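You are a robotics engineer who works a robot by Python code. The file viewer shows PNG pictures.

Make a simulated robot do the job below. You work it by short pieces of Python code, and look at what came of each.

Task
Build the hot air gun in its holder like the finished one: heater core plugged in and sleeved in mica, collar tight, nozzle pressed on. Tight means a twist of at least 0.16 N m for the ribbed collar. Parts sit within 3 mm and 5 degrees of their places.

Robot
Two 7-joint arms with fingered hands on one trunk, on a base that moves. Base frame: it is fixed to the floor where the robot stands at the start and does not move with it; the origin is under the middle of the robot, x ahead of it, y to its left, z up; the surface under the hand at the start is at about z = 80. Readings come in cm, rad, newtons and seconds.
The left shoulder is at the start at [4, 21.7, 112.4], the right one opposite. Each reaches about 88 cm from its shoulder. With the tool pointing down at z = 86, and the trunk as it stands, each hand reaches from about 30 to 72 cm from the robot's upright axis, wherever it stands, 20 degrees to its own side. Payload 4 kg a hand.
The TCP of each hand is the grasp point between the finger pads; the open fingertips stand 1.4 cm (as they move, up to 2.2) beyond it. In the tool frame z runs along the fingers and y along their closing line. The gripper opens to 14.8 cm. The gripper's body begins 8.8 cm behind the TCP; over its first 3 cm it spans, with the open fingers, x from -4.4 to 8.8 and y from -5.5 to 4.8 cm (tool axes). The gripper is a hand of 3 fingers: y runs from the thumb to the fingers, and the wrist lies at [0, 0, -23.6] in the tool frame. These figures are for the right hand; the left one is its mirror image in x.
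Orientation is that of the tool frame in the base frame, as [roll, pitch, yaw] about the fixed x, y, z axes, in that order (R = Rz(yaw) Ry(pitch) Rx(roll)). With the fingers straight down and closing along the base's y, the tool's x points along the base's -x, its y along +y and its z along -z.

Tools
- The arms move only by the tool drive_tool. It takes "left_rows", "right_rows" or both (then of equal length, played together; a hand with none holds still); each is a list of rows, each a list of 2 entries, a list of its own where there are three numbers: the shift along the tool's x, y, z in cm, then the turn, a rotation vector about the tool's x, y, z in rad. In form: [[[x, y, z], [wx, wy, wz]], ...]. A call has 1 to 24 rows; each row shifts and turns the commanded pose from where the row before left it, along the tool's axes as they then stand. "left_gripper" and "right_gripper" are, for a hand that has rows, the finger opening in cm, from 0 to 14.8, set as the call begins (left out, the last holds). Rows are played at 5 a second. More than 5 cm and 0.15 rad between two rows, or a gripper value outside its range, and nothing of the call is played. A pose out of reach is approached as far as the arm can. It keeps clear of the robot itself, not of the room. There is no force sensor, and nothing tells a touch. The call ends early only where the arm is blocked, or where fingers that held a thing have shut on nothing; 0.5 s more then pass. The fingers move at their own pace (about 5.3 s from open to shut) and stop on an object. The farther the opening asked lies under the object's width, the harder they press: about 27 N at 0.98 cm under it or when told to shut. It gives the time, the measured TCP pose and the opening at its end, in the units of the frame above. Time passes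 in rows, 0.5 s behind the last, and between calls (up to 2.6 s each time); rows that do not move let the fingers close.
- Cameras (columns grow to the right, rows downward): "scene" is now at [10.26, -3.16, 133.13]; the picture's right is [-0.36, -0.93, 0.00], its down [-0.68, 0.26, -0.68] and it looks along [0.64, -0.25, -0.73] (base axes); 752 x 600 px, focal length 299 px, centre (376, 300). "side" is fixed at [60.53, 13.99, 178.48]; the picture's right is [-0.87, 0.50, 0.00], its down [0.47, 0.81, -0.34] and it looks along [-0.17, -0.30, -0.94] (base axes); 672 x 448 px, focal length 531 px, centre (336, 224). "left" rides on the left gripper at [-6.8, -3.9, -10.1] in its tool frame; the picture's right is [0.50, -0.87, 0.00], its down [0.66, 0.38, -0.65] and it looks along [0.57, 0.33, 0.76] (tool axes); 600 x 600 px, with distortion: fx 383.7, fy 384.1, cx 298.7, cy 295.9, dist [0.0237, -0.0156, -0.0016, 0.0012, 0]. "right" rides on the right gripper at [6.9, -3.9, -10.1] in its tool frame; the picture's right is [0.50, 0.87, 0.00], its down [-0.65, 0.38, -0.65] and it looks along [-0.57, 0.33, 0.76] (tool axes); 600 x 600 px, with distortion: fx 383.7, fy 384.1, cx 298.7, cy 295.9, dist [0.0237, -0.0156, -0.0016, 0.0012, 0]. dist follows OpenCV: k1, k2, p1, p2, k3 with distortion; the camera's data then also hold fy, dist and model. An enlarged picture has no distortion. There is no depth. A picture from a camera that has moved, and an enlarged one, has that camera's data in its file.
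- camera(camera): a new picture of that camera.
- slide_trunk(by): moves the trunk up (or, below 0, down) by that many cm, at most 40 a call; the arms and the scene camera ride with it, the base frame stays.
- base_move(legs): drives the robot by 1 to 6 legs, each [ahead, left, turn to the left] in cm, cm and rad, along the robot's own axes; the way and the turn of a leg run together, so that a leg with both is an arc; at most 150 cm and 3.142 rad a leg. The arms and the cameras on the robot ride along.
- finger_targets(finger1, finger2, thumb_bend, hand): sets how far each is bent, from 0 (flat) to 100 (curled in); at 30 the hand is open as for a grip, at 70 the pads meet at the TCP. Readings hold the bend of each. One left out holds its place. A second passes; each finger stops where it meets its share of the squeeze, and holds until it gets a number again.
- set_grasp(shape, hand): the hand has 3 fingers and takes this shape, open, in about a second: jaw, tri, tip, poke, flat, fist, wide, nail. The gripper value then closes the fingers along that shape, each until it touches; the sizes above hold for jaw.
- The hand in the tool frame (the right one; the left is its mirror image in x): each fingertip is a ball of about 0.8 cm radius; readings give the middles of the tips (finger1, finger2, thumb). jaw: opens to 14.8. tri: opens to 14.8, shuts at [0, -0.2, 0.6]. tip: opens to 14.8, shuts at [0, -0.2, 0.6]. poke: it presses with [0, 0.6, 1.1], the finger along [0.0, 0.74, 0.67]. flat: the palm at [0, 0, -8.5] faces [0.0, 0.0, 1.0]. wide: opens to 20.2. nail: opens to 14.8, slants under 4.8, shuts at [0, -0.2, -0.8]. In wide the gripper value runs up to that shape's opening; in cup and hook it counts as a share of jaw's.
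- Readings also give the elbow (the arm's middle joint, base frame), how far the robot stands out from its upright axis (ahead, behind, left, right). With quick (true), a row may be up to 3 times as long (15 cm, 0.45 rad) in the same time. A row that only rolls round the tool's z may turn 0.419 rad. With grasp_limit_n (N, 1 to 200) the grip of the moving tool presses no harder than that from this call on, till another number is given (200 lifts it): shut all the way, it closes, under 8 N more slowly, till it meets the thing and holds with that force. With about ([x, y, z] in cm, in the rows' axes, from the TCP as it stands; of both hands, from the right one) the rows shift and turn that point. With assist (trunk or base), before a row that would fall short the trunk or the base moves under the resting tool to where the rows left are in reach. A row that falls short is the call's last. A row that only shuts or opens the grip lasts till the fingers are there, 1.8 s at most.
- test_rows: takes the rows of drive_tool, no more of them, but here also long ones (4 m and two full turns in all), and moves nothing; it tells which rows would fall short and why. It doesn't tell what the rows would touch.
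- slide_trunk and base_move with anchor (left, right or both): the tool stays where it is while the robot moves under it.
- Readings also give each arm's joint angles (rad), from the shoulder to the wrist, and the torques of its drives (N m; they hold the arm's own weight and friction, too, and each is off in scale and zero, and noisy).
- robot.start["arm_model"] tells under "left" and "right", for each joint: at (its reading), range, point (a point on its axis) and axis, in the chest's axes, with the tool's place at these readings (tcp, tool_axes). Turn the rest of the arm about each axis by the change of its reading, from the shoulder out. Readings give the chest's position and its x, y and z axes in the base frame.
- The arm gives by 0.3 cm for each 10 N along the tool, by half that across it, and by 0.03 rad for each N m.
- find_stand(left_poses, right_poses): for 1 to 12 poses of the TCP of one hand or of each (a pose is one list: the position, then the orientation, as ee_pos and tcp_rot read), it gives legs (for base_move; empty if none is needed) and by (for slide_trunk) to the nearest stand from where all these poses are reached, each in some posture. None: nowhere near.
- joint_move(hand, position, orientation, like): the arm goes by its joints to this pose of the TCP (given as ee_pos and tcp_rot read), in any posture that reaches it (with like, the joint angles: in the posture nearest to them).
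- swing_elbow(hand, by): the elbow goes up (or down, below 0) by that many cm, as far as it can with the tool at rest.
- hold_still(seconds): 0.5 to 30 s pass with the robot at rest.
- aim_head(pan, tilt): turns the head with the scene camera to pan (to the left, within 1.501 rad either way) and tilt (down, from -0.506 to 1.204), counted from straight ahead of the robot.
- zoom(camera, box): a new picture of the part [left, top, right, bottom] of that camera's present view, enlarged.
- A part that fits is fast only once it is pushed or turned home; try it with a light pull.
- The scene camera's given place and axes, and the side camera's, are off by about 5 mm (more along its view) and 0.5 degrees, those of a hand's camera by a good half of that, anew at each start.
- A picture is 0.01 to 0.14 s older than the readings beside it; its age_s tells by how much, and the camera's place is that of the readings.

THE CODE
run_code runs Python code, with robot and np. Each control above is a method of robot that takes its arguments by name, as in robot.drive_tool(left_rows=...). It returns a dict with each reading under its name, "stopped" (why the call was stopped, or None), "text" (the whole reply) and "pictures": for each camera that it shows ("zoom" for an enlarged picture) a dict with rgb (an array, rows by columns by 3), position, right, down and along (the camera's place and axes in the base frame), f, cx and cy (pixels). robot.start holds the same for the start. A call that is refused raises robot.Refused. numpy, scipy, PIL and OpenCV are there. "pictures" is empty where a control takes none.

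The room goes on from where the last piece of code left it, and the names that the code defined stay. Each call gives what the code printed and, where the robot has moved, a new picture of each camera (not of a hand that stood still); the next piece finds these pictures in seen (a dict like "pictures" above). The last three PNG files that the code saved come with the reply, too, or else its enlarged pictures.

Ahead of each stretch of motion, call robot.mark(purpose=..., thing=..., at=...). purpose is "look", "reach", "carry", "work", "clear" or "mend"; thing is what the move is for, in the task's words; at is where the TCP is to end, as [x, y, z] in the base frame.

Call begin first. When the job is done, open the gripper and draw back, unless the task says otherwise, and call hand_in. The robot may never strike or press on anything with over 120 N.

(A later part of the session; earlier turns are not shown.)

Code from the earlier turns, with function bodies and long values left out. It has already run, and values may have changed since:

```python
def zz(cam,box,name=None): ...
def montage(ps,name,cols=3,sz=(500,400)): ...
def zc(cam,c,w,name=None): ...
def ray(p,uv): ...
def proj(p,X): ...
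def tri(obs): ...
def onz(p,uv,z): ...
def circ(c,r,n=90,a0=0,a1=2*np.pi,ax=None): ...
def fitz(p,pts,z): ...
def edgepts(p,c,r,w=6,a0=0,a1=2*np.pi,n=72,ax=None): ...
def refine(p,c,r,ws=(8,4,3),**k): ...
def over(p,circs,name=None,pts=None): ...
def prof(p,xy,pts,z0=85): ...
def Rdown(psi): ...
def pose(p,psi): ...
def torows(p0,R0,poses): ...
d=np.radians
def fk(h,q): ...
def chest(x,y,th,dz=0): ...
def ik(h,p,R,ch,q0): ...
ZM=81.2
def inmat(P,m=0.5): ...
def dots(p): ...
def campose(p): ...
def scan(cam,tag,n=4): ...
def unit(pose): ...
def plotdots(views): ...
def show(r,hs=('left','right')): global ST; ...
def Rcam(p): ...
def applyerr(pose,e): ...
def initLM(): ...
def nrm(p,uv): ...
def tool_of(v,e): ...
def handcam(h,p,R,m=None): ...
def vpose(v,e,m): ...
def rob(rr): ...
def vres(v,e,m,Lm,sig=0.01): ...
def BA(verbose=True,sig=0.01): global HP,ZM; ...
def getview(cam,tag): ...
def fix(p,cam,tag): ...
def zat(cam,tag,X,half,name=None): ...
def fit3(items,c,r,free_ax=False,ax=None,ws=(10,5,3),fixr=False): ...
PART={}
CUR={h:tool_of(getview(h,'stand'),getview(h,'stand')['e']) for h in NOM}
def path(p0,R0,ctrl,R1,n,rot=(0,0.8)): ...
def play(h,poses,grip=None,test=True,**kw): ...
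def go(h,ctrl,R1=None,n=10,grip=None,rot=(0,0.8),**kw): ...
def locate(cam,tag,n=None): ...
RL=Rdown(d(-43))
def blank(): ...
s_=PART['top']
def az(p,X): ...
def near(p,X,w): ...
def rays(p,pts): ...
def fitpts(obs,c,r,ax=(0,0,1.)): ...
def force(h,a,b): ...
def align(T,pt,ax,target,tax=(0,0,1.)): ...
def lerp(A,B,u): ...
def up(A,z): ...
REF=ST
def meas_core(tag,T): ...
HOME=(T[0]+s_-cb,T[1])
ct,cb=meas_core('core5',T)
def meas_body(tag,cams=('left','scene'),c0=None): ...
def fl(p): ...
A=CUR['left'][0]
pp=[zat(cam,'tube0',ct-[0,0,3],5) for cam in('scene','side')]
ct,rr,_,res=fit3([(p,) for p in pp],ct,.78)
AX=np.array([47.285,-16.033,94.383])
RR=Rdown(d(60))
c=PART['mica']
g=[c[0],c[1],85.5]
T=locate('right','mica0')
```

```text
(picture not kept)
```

```python
CUR['right']=T
r=play('right',[T],grip=0,grasp_limit_n=8)
T=locate('right','mica1');locate('scene','mica1')
def meas_cyl(h,tag,ct,cb,rt,rb,half=None,wb=(55,70),ws=(14,6,3),extra=()):
    m=(ct+cb)/2;half=half or 0.5*np.linalg.norm(ct-cb)+1.3
    pl=zat(h,tag,m,half);ps=zat('scene',tag,m,half)
    ax=(ct-cb)/np.linalg.norm(ct-cb)
    for w in (ws,(3,3)):
        ct,r1,_,res=fit3([(pl,),(ps,)],ct,rt,ws=w,fixr=True,ax=ax)
        cb,r2,_,res2=fit3([near(pl,cb,wb[0]),near(ps,cb,wb[1])],cb,rb,ws=w,fixr=True,ax=ax)
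        ax=(ct-cb)/np.linalg.norm(ct-cb)
    print('top',ct,res,'bot',cb,res2,'len',np.linalg.norm(ct-cb).round(3),'ax',ax)
    cs=[(ct,rt,ax),(cb,rb,ax)]+list(extra);over(pl,cs,'a');over(ps,cs,'b')
    return ct,cb,ax
mt,mb,ax=meas_cyl('right','mica1',PART['mica'],PART['mica']-[0,0,6.4],1.085,1.085)
```

```text
t 33.0 stopped: None
right [47.52, -37.2, 85.56] [-3.136, -0.006, -2.096] w 1.68 bend [66.0, 66.0, 65.0] tips [[1.38, 0.76, 0.55], [-1.36, 0.83, 0.62], [0.01, -1.6, 0.63]]
   q [1.56, 0.518, -1.648, 1.531, -2.147, 1.798, 0.562] tau [22.37, -0.91, 9.85, 0.62, -0.16, -0.01, 0.05]
   aim [ 47.561 -37.218  85.521] [-3.138 -0.006 -2.097]
locate right dots 16 of 20 res 0.002 0.006 e [ 0.042 -0.014 -0.036  0.001  0.002 -0.001] sd [0.004 0.003 0.007]
   true tool [ 47.562 -37.214  85.524] [-3.138 -0.006 -2.097] minus aim [0.001 0.004 0.003] [0. 0. 0.]
locate scene dots 25 of 26 res 0.003 0.009 e [-0.016  0.007 -0.005  0.     0.    -0.   ] sd [0.018 0.02  0.009]
top [ 47.596 -37.152  87.63 ] [0.014, 0.015] bot [ 47.533 -37.129  81.14 ] [0.004, 0.013] len 6.491 ax [ 0.01  -0.004  1.   ]
at 33 s; pictures: scene, right, side, a.png, b.png
```

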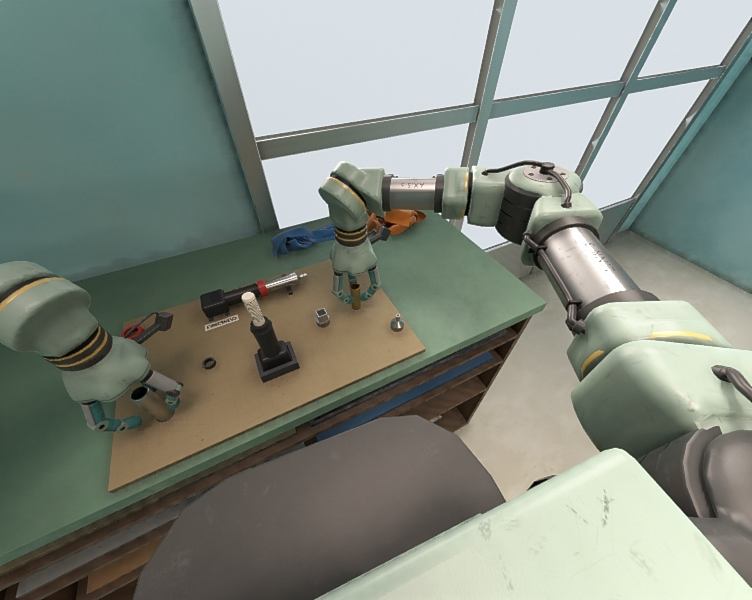

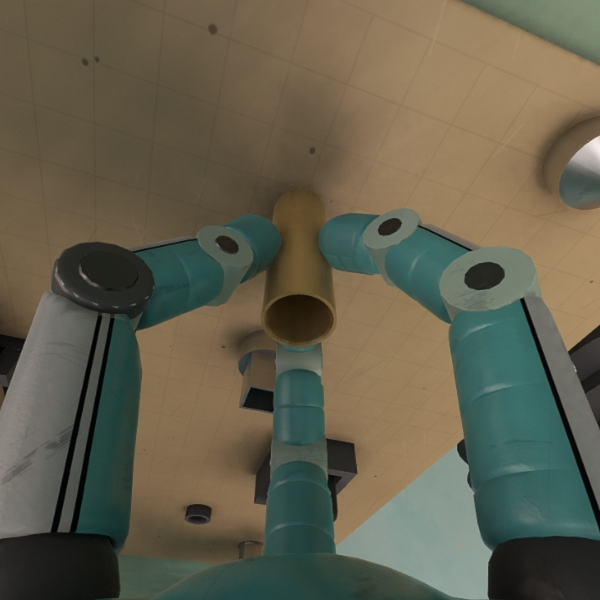

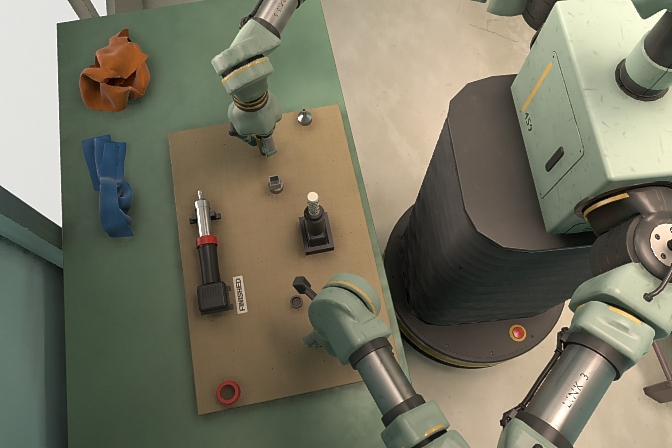

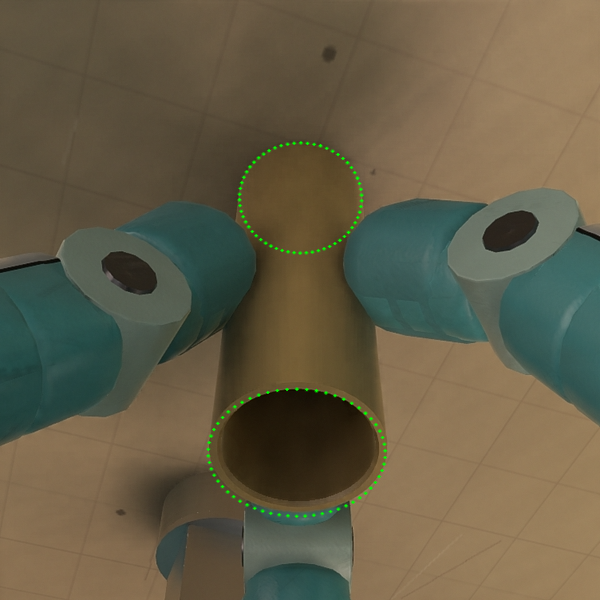

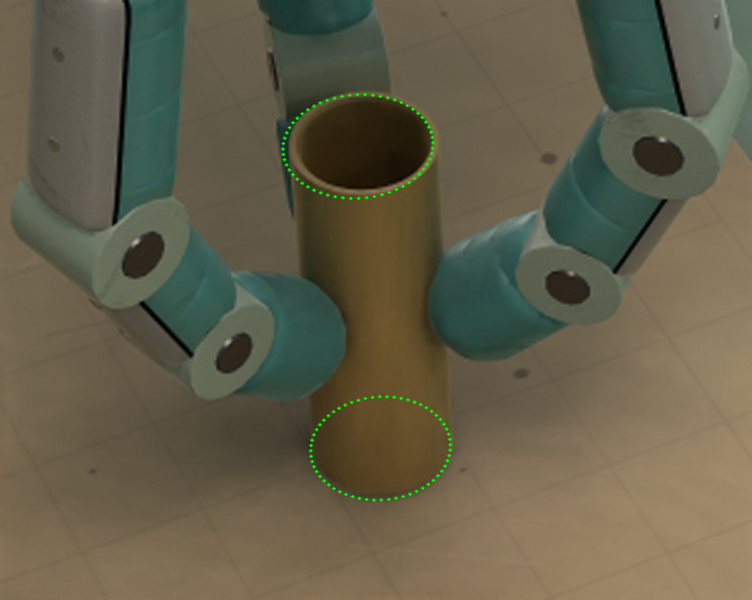

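```python
CUR['right']=T;g=T[0]
mica_in=[T[1].inv().apply(x-T[0]) for x in(mt,mb)]
H=align(T,mb,ax,AX+[0,0,6.2+0.75])
robot.mark(purpose='carry',thing='mica sleeve',at=fl(H[0]))
r=go('right',[[g[0],g[1],94],[g[0],g[1]+2,108],[H[0][0],H[0][1],109],H[0]],H[1],n=20)
T=locate('right','mica2');locate('scene','mica2')
mt,mb,ax=meas_cyl('right','mica2',*[T[0]+T[1].apply(x) for x in mica_in],1.085,1.085,extra=[(AX+[0,0,6.21],.78)])
```

```text
t 37.9 stopped: None
right [47.44, -16.08, 105.83] [-3.135, 0.001, -2.097] w 1.68 bend [66.0, 65.0, 65.0] tips [[1.38, 0.76, 0.55], [-1.36, 0.83, 0.62], [0.01, -1.6, 0.63]]
   q [1.902, 0.117, -1.48, 1.494, -1.991, 2.124, 0.791] tau [21.35, 1.35, 8.66, -1.87, -0.06, -0.08, -0.04]
   aim [ 47.272 -16.102 105.718] [-3.128 -0.005 -2.097]
locate right dots 9 of 11 res 0.001 0.004 e [-0.049 -0.057  0.031  0.     0.     0.001] sd [0.019 0.023 0.013]
   true tool [ 47.391 -16.137 105.861] [-3.135  0.001 -2.096] minus aim [ 0.119 -0.035  0.144] [0.009 0.004 0.001]
locate scene dots 28 of 29 res 0.003 0.01 e [-0.01   0.01   0.001  0.    -0.    -0.   ] sd [0.017 0.019 0.008]
top [ 47.445 -16.033 107.947] [0.013, 0.017] bot [ 47.395 -16.107 101.559] [0.004, 0.0] len 6.388 ax [0.008 0.012 1.   ]
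at 38 s; pictures: scene, right, side, a.png, b.png
```

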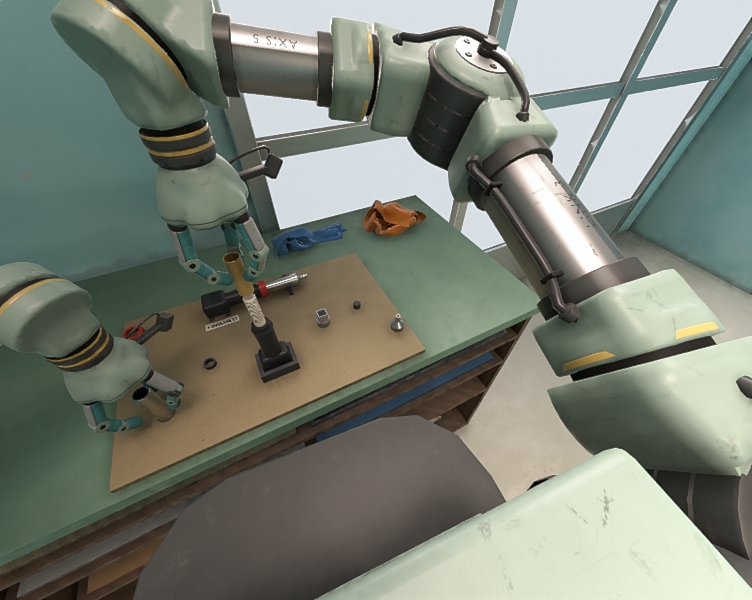

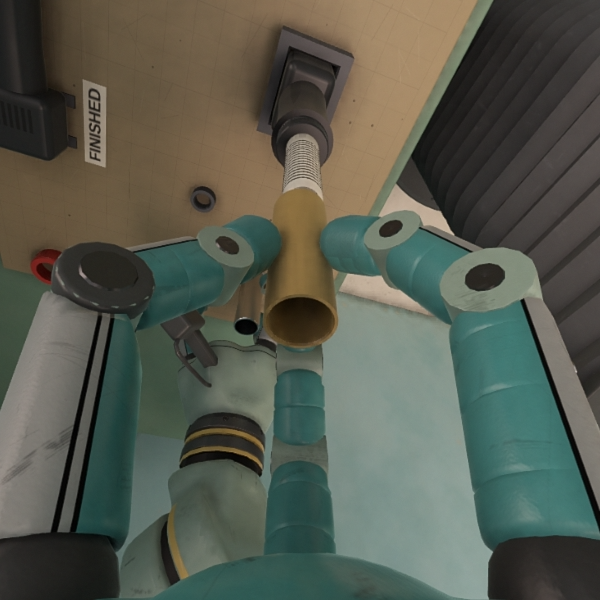

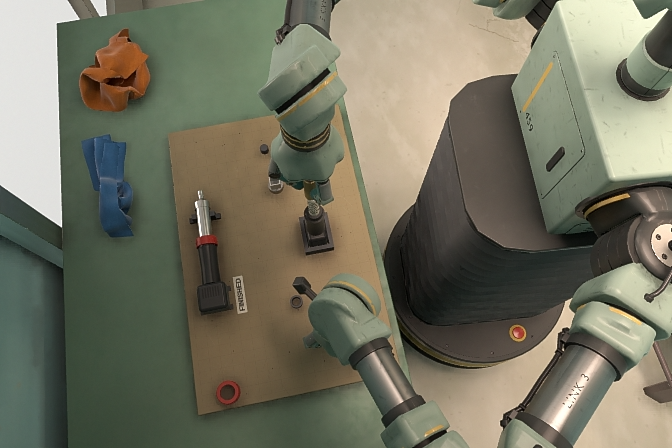

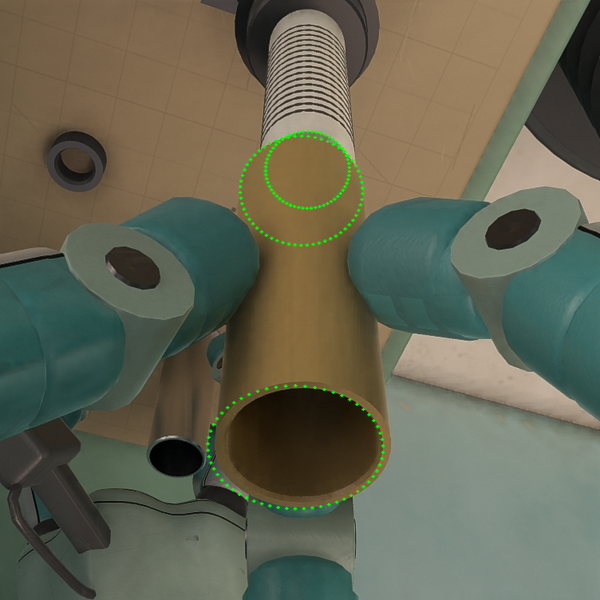

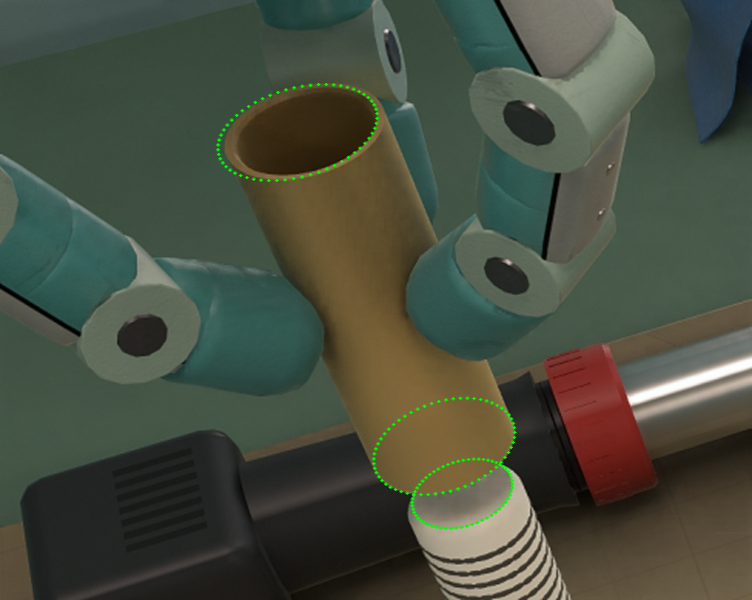

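```python
pl=zat('right','mica2',mt,1.6);ps=zat('scene','mica2',mt,2.0)
m0=mt+[-0.07,-0.08,0]
c1,r1,_,res=fit3([(pl,),(ps,)],m0,0.985,ws=(14,8,5,3));print(c1,r1,res)
c2,r2,_,res=fit3([(pl,),(ps,)],c1,1.085,ws=(6,4,3));print(c2,r2,res)
over(pl,[(c1,r1),(c2,r2)],'a');over(ps,[(c1,r1),(c2,r2)],'b');
pl=zat('right','mica2',mb,1.8);ps=zat('scene','mica2',mb,2.0)
c3,r3,_,res=fit3([near(pl,mb,75),near(ps,mb,80)],mb,1.085,ws=(8,4,3),fixr=True);print(c3,r3,res)
montage([over(p,[(c3,r3),(AX+[0,0,5.9],.9)]) for p in(pl,ps)],'c',2,(700,600))
```

```text
[ 47.361 -16.113 107.923] 0.9399941247197694 [0.003, 0.007]
[ 47.358 -16.11  107.974] 1.0880670175140834 [0.003, 0.004]
[ 47.405 -16.104 101.566] 1.085 [0.001, 0.002]
at 38 s; pictures: a.png, b.png, c.png
```

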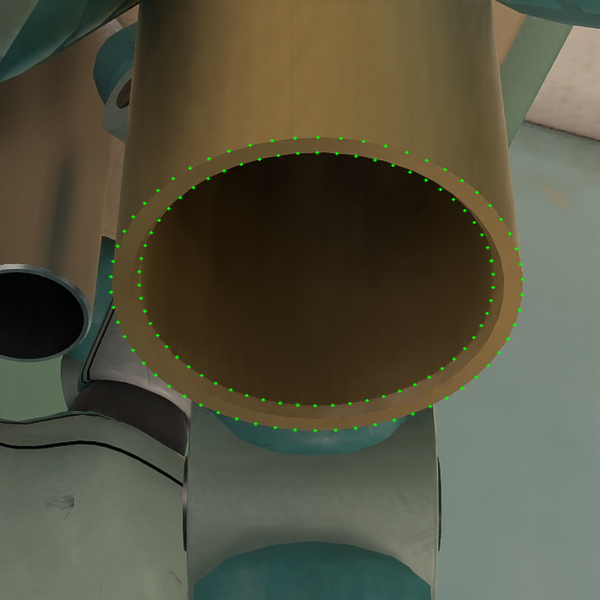

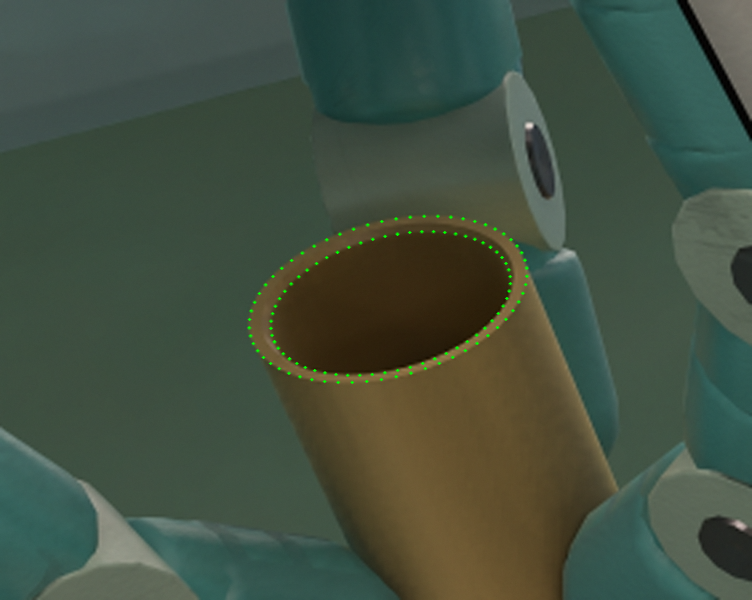

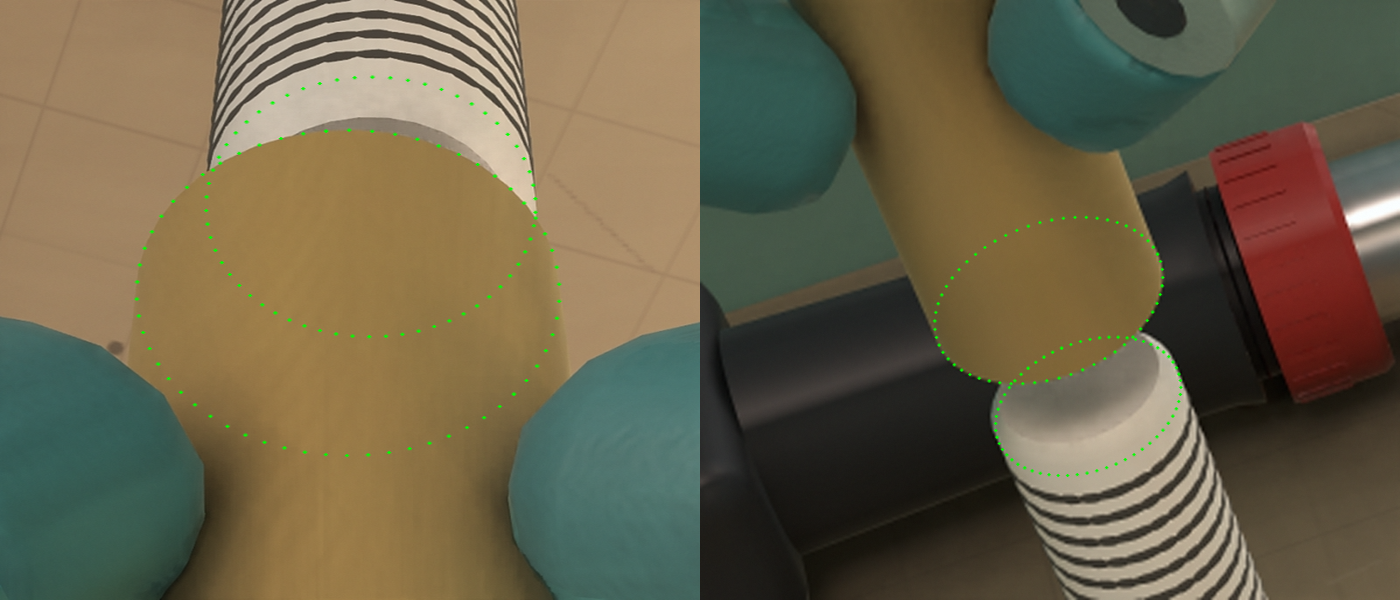

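```python
mt,mb=c2,c3;ax=(mt-mb)/np.linalg.norm(mt-mb)
mica_in=[T[1].inv().apply(x-T[0]) for x in(mt,mb)]
REF=ST;CUR['right']=T;HOME=align(T,mb,ax,AX)
robot.mark(purpose='carry',thing='mica sleeve: slide it over the heater core',at=fl(HOME[0]))
A=up(HOME,6.65)
r=play('right',[lerp(T,A,u) for u in(.4,1)]+[up(HOME,z) for z in(6.35,6.05,5.75,5.45,5.2)]);print('F',force('right',REF,ST))
T=locate('right','mica3');locate('scene','mica3')
pr=[T[0]+T[1].apply(x) for x in mica_in];print(pr)
mt,mb,ax=meas_cyl('right','mica3',*pr,1.085,1.085,ws=(4,3),extra=[(AX,.9)])
sh=meas_body('mica3',('right','scene'))
```

```text
t 39.6 stopped: None
right [47.15, -16.05, 104.04] [-3.138, -0.008, -2.097] w 1.72 bend [65.0, 66.0, 65.0] tips [[1.35, 0.95, 0.63], [-1.43, 0.93, 0.59], [0.03, -1.63, 0.54]]
   q [1.871, 0.119, -1.489, 1.527, -2.005, 2.105, 0.826] tau [20.78, 0.44, 9.15, -1.1, -0.07, -0.01, 0.1]
   aim [ 47.303 -16.062 103.878] [-3.141 -0.004 -2.096]
F [ 1.287 -1.789  0.777  0.269  0.308  0.135]
locate right dots 9 of 10 res 0.002 0.004 e [-0.001 -0.044 -0.032 -0.     0.001  0.001] sd [0.019 0.022 0.013]
   true tool [ 47.149 -16.094 104.008] [-3.138 -0.008 -2.096] minus aim [-0.153 -0.032  0.129] [-0.006  0.    -0.   ]
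locate scene dots 27 of 28 res 0.003 0.01 e [-0.021  0.008  0.007  0.    -0.    -0.   ] sd [0.017 0.019 0.008]
[array([ 47.132, -16.053, 106.12 ]), array([ 47.132, -16.09 ,  99.712])]
top [ 47.116 -16.053 106.137] [0.013, 0.023] bot [ 47.225 -16.08   99.61 ] [0.017, 0.013] len 6.528 ax [-0.017  0.004  1.   ]
shoulder [ 47.259 -16.029  93.18 ] 1.8002636013741677 [0.002, 0.003] moved [ 0.012  0.017 -0.003]
at 40 s; pictures: scene, right, side, a.png, b.png, c.png
```

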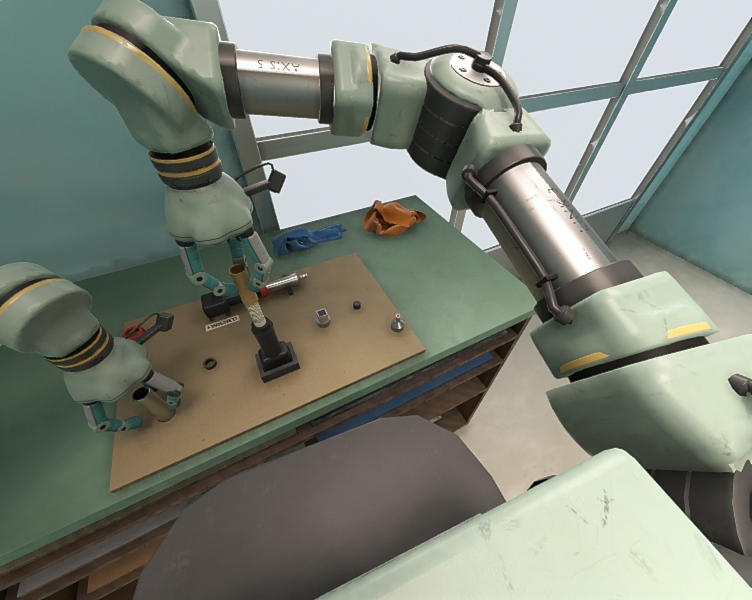

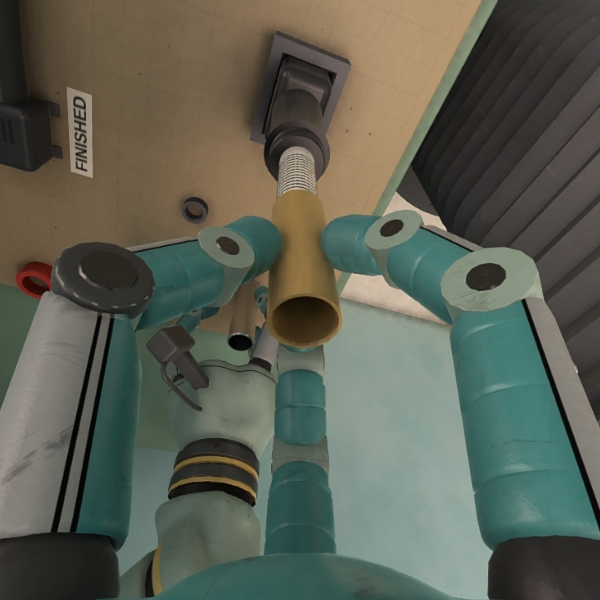

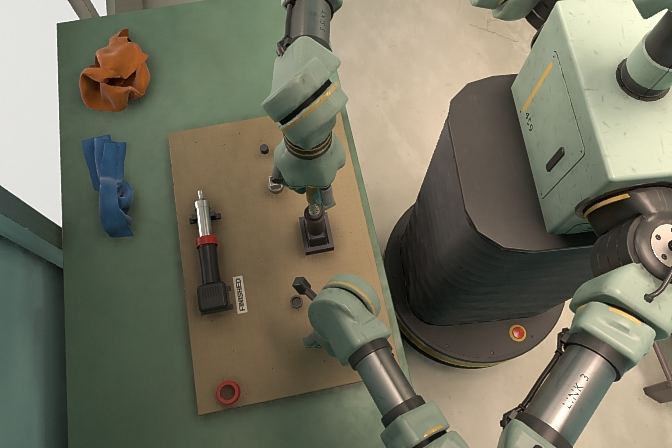

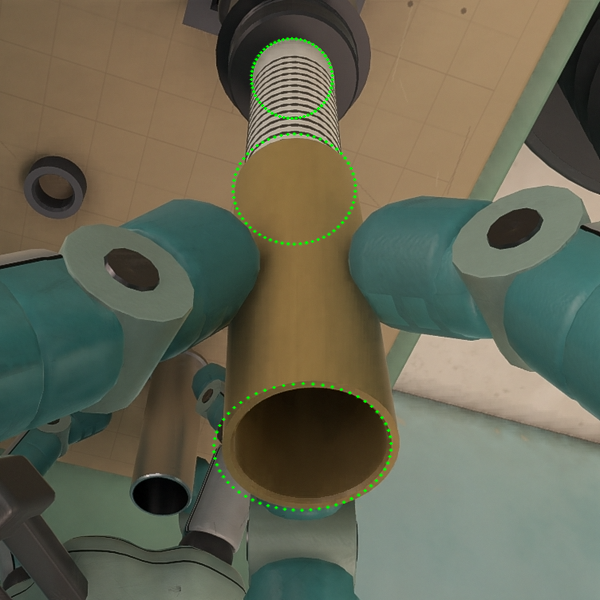

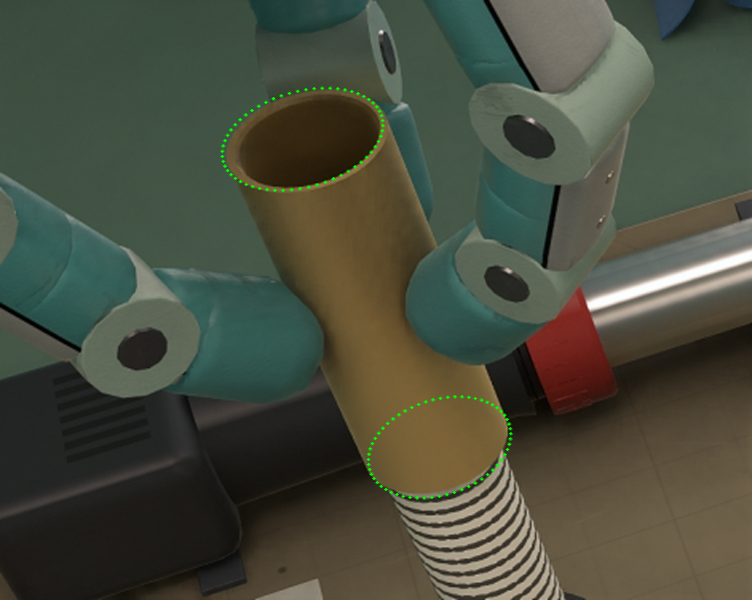

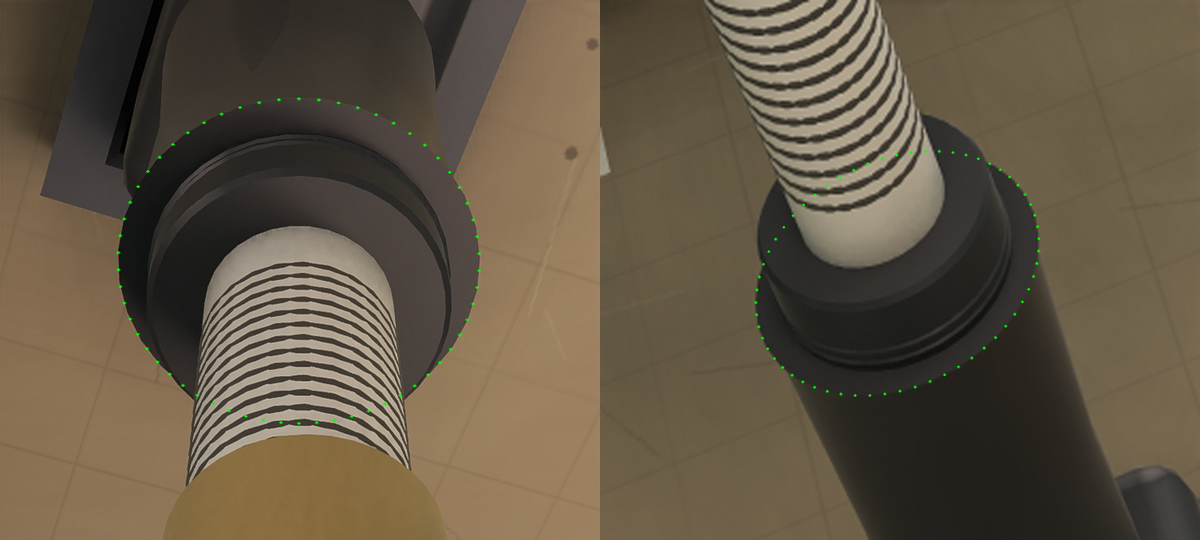

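```python
CUR['right']=T
HOME=(np.array([47.26,-16.06,HOME[0][2]]),T[1])
r=play('right',[up(HOME,z) for z in(4.9,4.3,3.5,2.7,1.9,1.2,.6,.2,0)]);print('F',force('right',REF,ST))
T=locate('right','mica4');locate('scene','mica4')
pr=[T[0]+T[1].apply(x) for x in mica_in];print(pr)
mt,mb,ax=meas_cyl('right','mica4',*pr,1.085,1.085,ws=(4,3))
sh=meas_body('mica4',('right','scene'))
```

```text
t 41.8 stopped: None
right [47.09, -16.14, 98.68] [-3.138, -0.009, -2.097] w 1.72 bend [65.0, 66.0, 65.0] tips [[1.35, 0.95, 0.63], [-1.43, 0.93, 0.59], [0.03, -1.63, 0.54]]
   q [1.758, 0.129, -1.496, 1.59, -2.084, 2.056, 0.89] tau [21.4, 0.65, 9.35, -1.18, -0.08, 0.05, -0.01]
   aim [ 47.26  -16.06   98.678] [-3.138 -0.008 -2.096]
F [ 1.427 -1.124 -0.891  0.292  0.262  0.028]
locate right dots 10 of 12 res 0.002 0.004 e [ 0.084  0.068 -0.037  0.     0.001  0.001] sd [0.014 0.011 0.011]
   true tool [ 47.174 -16.072  98.643] [-3.138 -0.009 -2.096] minus aim [-0.086 -0.012 -0.035] [-0.001  0.001  0.   ]
locate scene dots 28 of 29 res 0.004 0.012 e [-0.009  0.01   0.007  0.    -0.     0.   ] sd [0.017 0.019 0.008]
[array([ 47.158, -16.03 , 100.756]), array([ 47.155, -16.07 ,  94.348])]
top [ 47.101 -16.049 100.798] [0.004, 0.004] bot [ 47.161 -16.072  94.389] [0.004, 0.004] len 6.409 ax [-0.009  0.004  1.   ]
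shoulder [ 47.203 -16.022  93.189] 1.7981275882779841 [0.002, 0.003] moved [-0.044  0.023  0.007]
at 42 s; pictures: scene, right, side, a.png, b.png, c.png
```

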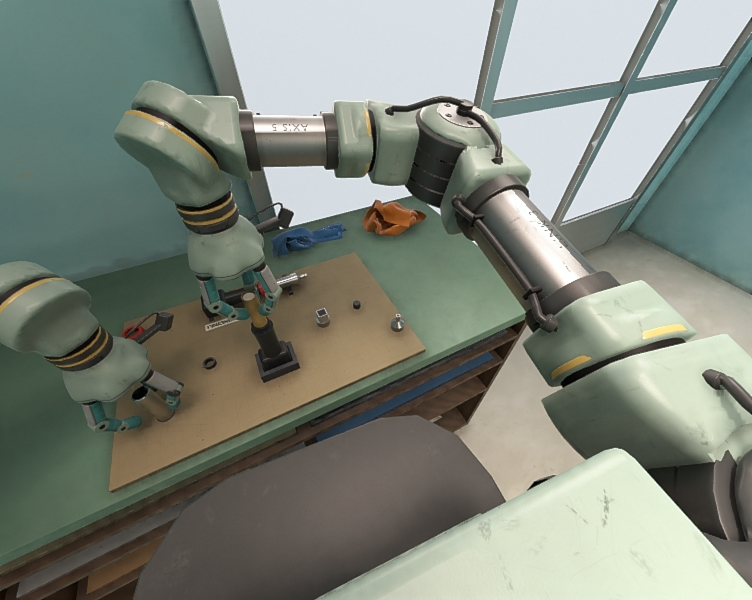

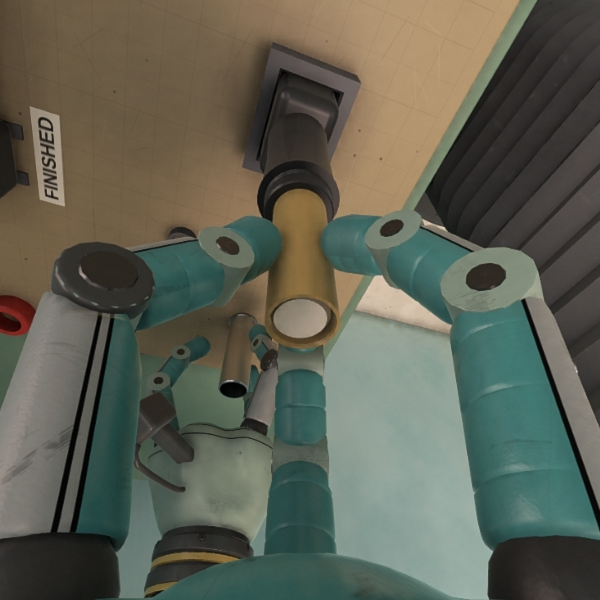

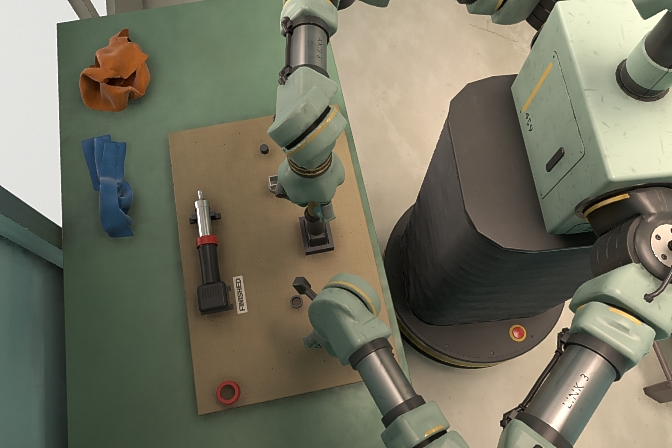

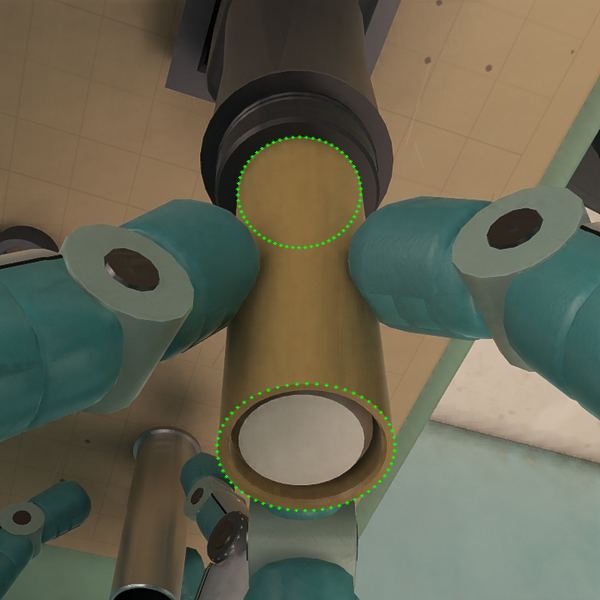

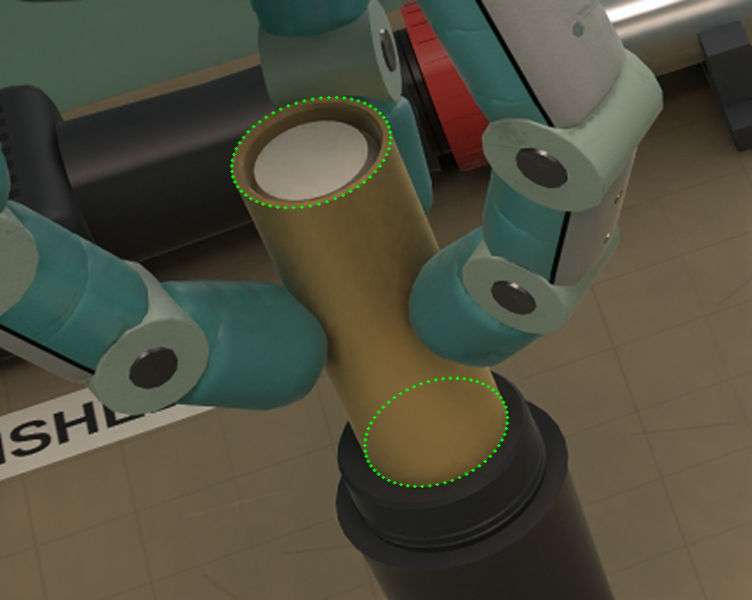

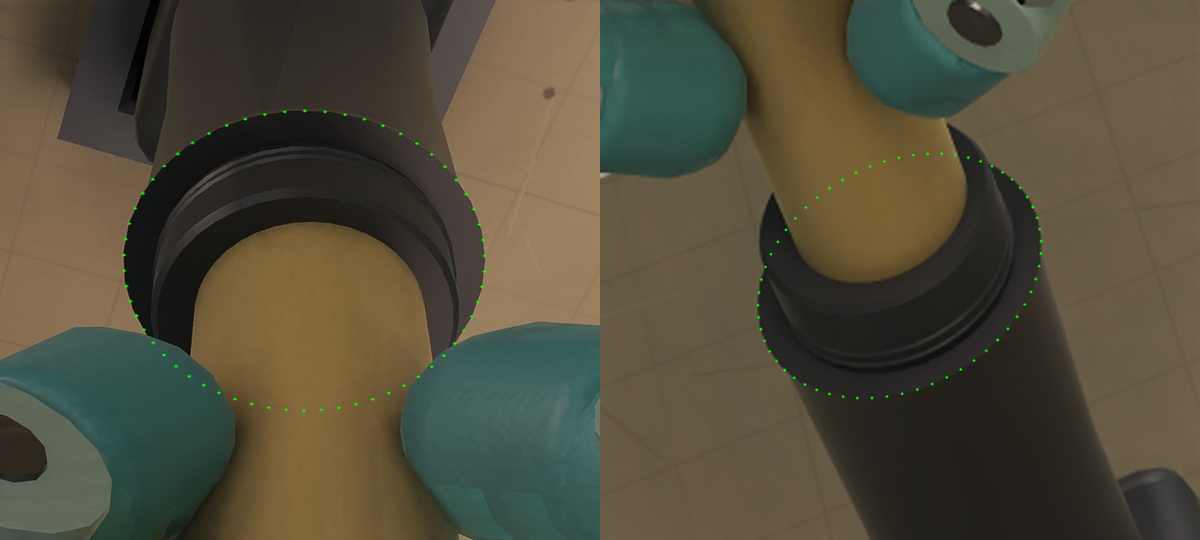

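```python
CUR['right']=A=T
robot.mark(purpose='clear',thing='mica sleeve',at=fl(A[0]+[0,0,5]))
r=play('right',[A]*2+path(*A,[A[0]+[0.05,0,5]],RR,5),grip=5.0)
c=PART['noz'];g=[c[0],c[1],83.1];A=CUR['right'][0]
robot.mark(purpose='reach',thing='nozzle',at=fl(g))
r=go('right',[A+[-2,-5,0.8],[c[0],c[1],100],[c[0],c[1],90],g],RR,n=17)
T=TR=locate('right','noz0');locate('scene','noz0');locate('side','noz0');TL=locate('left','noz0')
mt=AX+[0,0,6.41];pp=[zat(cam,'noz0',mt,2.5) for cam in('scene','side')]
ct,rr,_,res=fit3([(p,) for p in pp],AX+[0,0,6.21],.78);print(ct,rr,res)
mt,r2,_,res=fit3([(p,) for p in pp],ct+[0,0,.2],1.085,ws=(6,4,3));print(mt,r2,res)
sh=meas_body('noz0',('scene','side'))
montage([over(p,[(ct,rr),(mt,r2)]) for p in pp],'a',2,(700,540))
p=zat('scene','noz0',T[0],5.5)
over(p,[(T[0]+T[1].apply(t),.8,p['position']-T[0]) for t in ST['right_fingertips']],'b');
```

```text
t 44.6 stopped: None
right [47.24, -16.22, 103.68] [-3.137, 0.001, -2.097] w 4.96 bend [56.0, 57.0, 56.0] tips [[2.79, 1.73, 0.6], [-2.79, 1.68, 0.58], [-0.04, -3.29, 0.56]]
   q [1.857, 0.126, -1.477, 1.529, -2.023, 2.11, 0.822] tau [21.49, 0.49, 8.91, -1.52, 0.02, 0.04, 0.0]
   aim [ 47.224 -16.072 103.643] [-3.142  0.    -2.094]
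t 49.1 stopped: None
right [37.17, -39.53, 83.01] [3.141, 0.002, -2.098] w 4.85 bend [56.0, 57.0, 57.0] tips [[2.79, 1.73, 0.6], [-2.79, 1.68, 0.58], [-0.04, -3.29, 0.56]]
   q [1.494, 0.794, -1.644, 1.923, -2.217, 1.763, 0.7] tau [19.58, -0.55, 9.97, 1.08, -0.12, 0.07, 0.04]
   aim [ 36.966 -39.469  83.1  ] [-3.142  0.    -2.094]
locate right dots 7 of 7 res 0.002 0.005 e [ 0.002 -0.059  0.05  -0.001 -0.001  0.001] sd [0.011 0.018 0.019]
   true tool [ 37.172 -39.589  83.06 ] [-3.141  0.002 -2.097] minus aim [ 0.205 -0.12  -0.04 ] [ 0.001 -0.002 -0.002]
locate scene dots 26 of 27 res 0.003 0.011 e [-0.006  0.011 -0.008  0.    -0.    -0.   ] sd [0.017 0.019 0.009]
locate side dots 27 of 40 res 0.002 0.006 e [ 0.002 -0.     0.004 -0.     0.    -0.   ] sd [0.034 0.036 0.012]
locate left dots 6 of 9 res 0.002 0.003 e [-0.087 -0.069 -0.061 -0.002 -0.001  0.   ] sd [0.008 0.007 0.009]
   true tool [52.843  3.181 85.629] [-3.139  0.003  2.385] minus aim [ 0.197 -0.057 -0.271] [-0.004 -0.001 -0.006]
[ 47.268 -16.038 100.597] 0.7806667552539894 [0.002, 0.003]
[ 47.209 -16.039 100.787] 1.0860569692665558 [0.002, 0.003]
shoulder [ 47.268 -16.038  93.184] 1.7999105538432794 [0.003, 0.004] moved [0.022 0.008 0.002]
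at 49 s; pictures: scene, right, side, c.png, a.png, b.png
```

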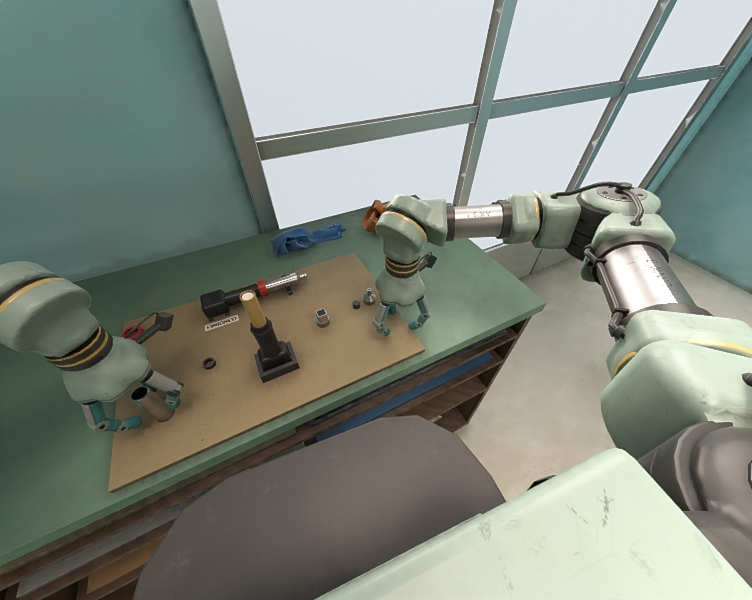

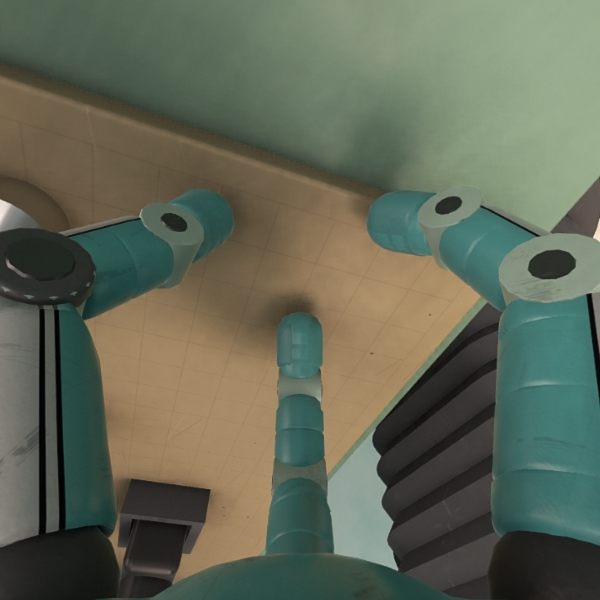

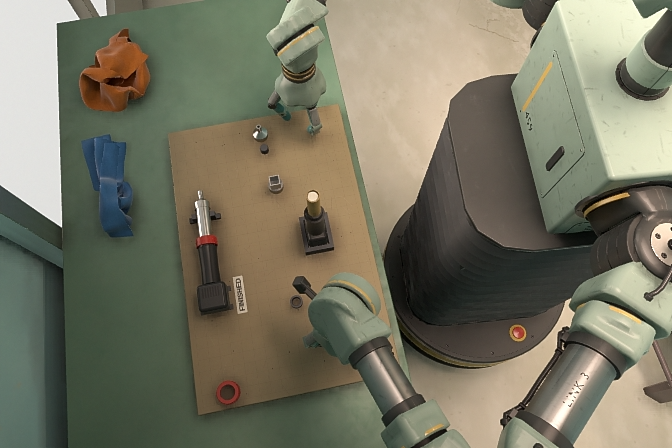

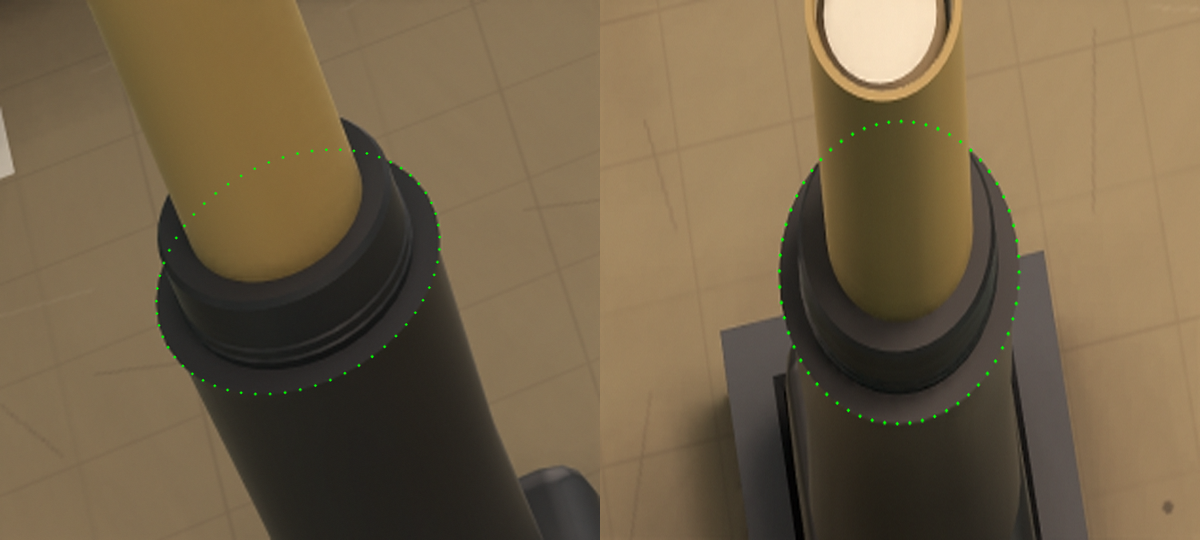

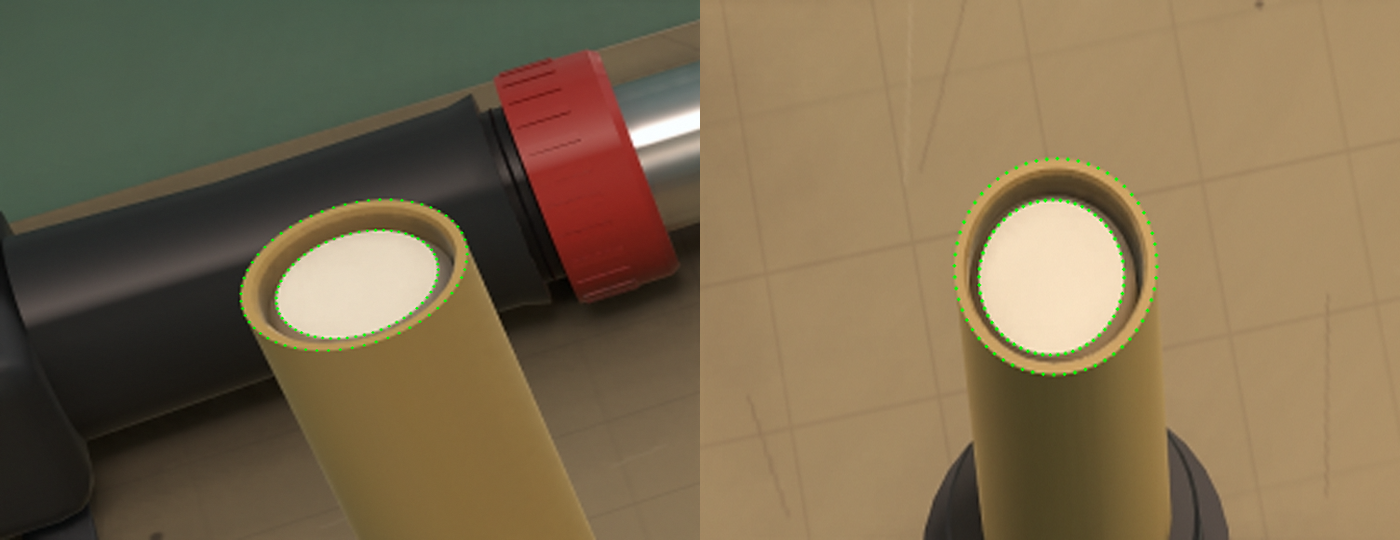

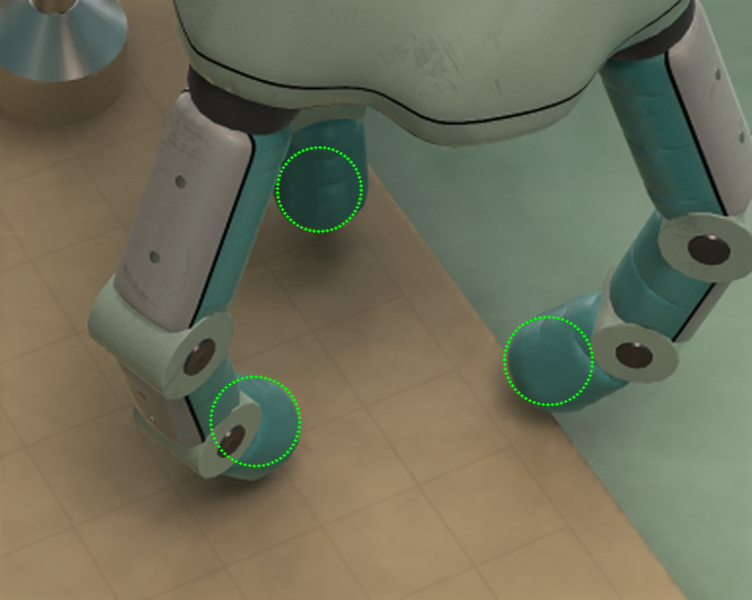

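```python
fs=fix(seen['scene'],'scene','noz0');fd=fix(seen['side'],'side','noz0')
c,e=tri([(fs,(370,289)),(fd,(258,127))]);print(c,e)
c=onz(fd,(258,127),ZM+3.8)
pp=[zat(cam,'noz0',c-[0,0,1.5],3.5) for cam in('scene','side')]
montage([over(p,[(c,.46)]) for p in pp],'a',2,(752,600));PN=pp
for k,rr in(('tube',1.122),('collar',1.302)):
    cams=('left','scene') if k=='tube' else('scene','side')
    pp=[zat(cam,'noz0',PART[k],3) for cam in cams]
    c2,r2,_,res=fit3([(p,) for p in pp],PART[k],rr,ws=(6,3));print(k,c2,r2,res,c2-PART[k])
    montage([over(p,[(PART[k],rr)]) for p in pp],'b' if k=='tube' else 'c',2,(700,540))
print(ST['text'])
```

```text
[ 46.757 -40.811  84.903] [0.13, 0.13]
tube [52.65   3.235 89.178] 1.1209918580903202 [0.003, 0.002] [ 0.003 -0.003 -0.002]
collar [74.429  1.549 82.778] 1.3022175030856342 [0.004, 0.003] [-0.005 -0.006  0.008]
clock: 49.1
left_ee_pos: [52.93, 3.25, 85.69]
left_tcp_rot: [-3.14, 0.001, 2.385]
left_gripper_width: 4.83
left_shape: jaw
left_bend: [57.0, 57.0, 57.0]
left_fingertips: [[-2.74, 1.58, 0.57], [2.62, 1.63, 0.67], [-0.02, -3.08, 0.63]]
left_joint angles: [1.71, 0.869, -1.861, 2.056, -2.068, 1.627, -1.22]
left_joint torques: [11.95, -3.17, 8.19, -1.92, 0.37, -0.07, -0.09]
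left_elbow: [49.84, 30.88, 115.36]
right_ee_pos: [37.17, -39.53, 83.01]
right_tcp_rot: [3.141, 0.002, -2.098]
right_gripper_width: 4.85
right_shape: jaw
right_bend: [56.0, 57.0, 57.0]
right_fingertips: [[2.79, 1.73, 0.6], [-2.79, 1.68, 0.58], [-0.04, -3.29, 0.56]]
right_joint angles: [1.494, 0.794, -1.644, 1.923, -2.217, 1.763, 0.7]
right_joint torques: [19.58, -0.55, 9.97, 1.08, -0.12, 0.07, 0.04]
right_elbow: [13.83, -55.56, 110.05]
right joints allow a turn about the tool's z of: [2.793, -3.84]
trunk travel left (down, up): [-29.4, 21.2]
robot x, y, heading: [3.26, -0.66, -0.42]
stands out: [53.8, 27.6, 54.8, 52.2]
chest position: [3.86, -0.97, 112.32]
chest axes: [[0.9135, -0.4068, -0.0045], [0.4068, 0.9135, -0.0001], [0.0042, -0.0018, 1.0]]
head pan, tilt: [-0.37, 0.815]
at 49 s; pictures: a.png, b.png, c.png
```

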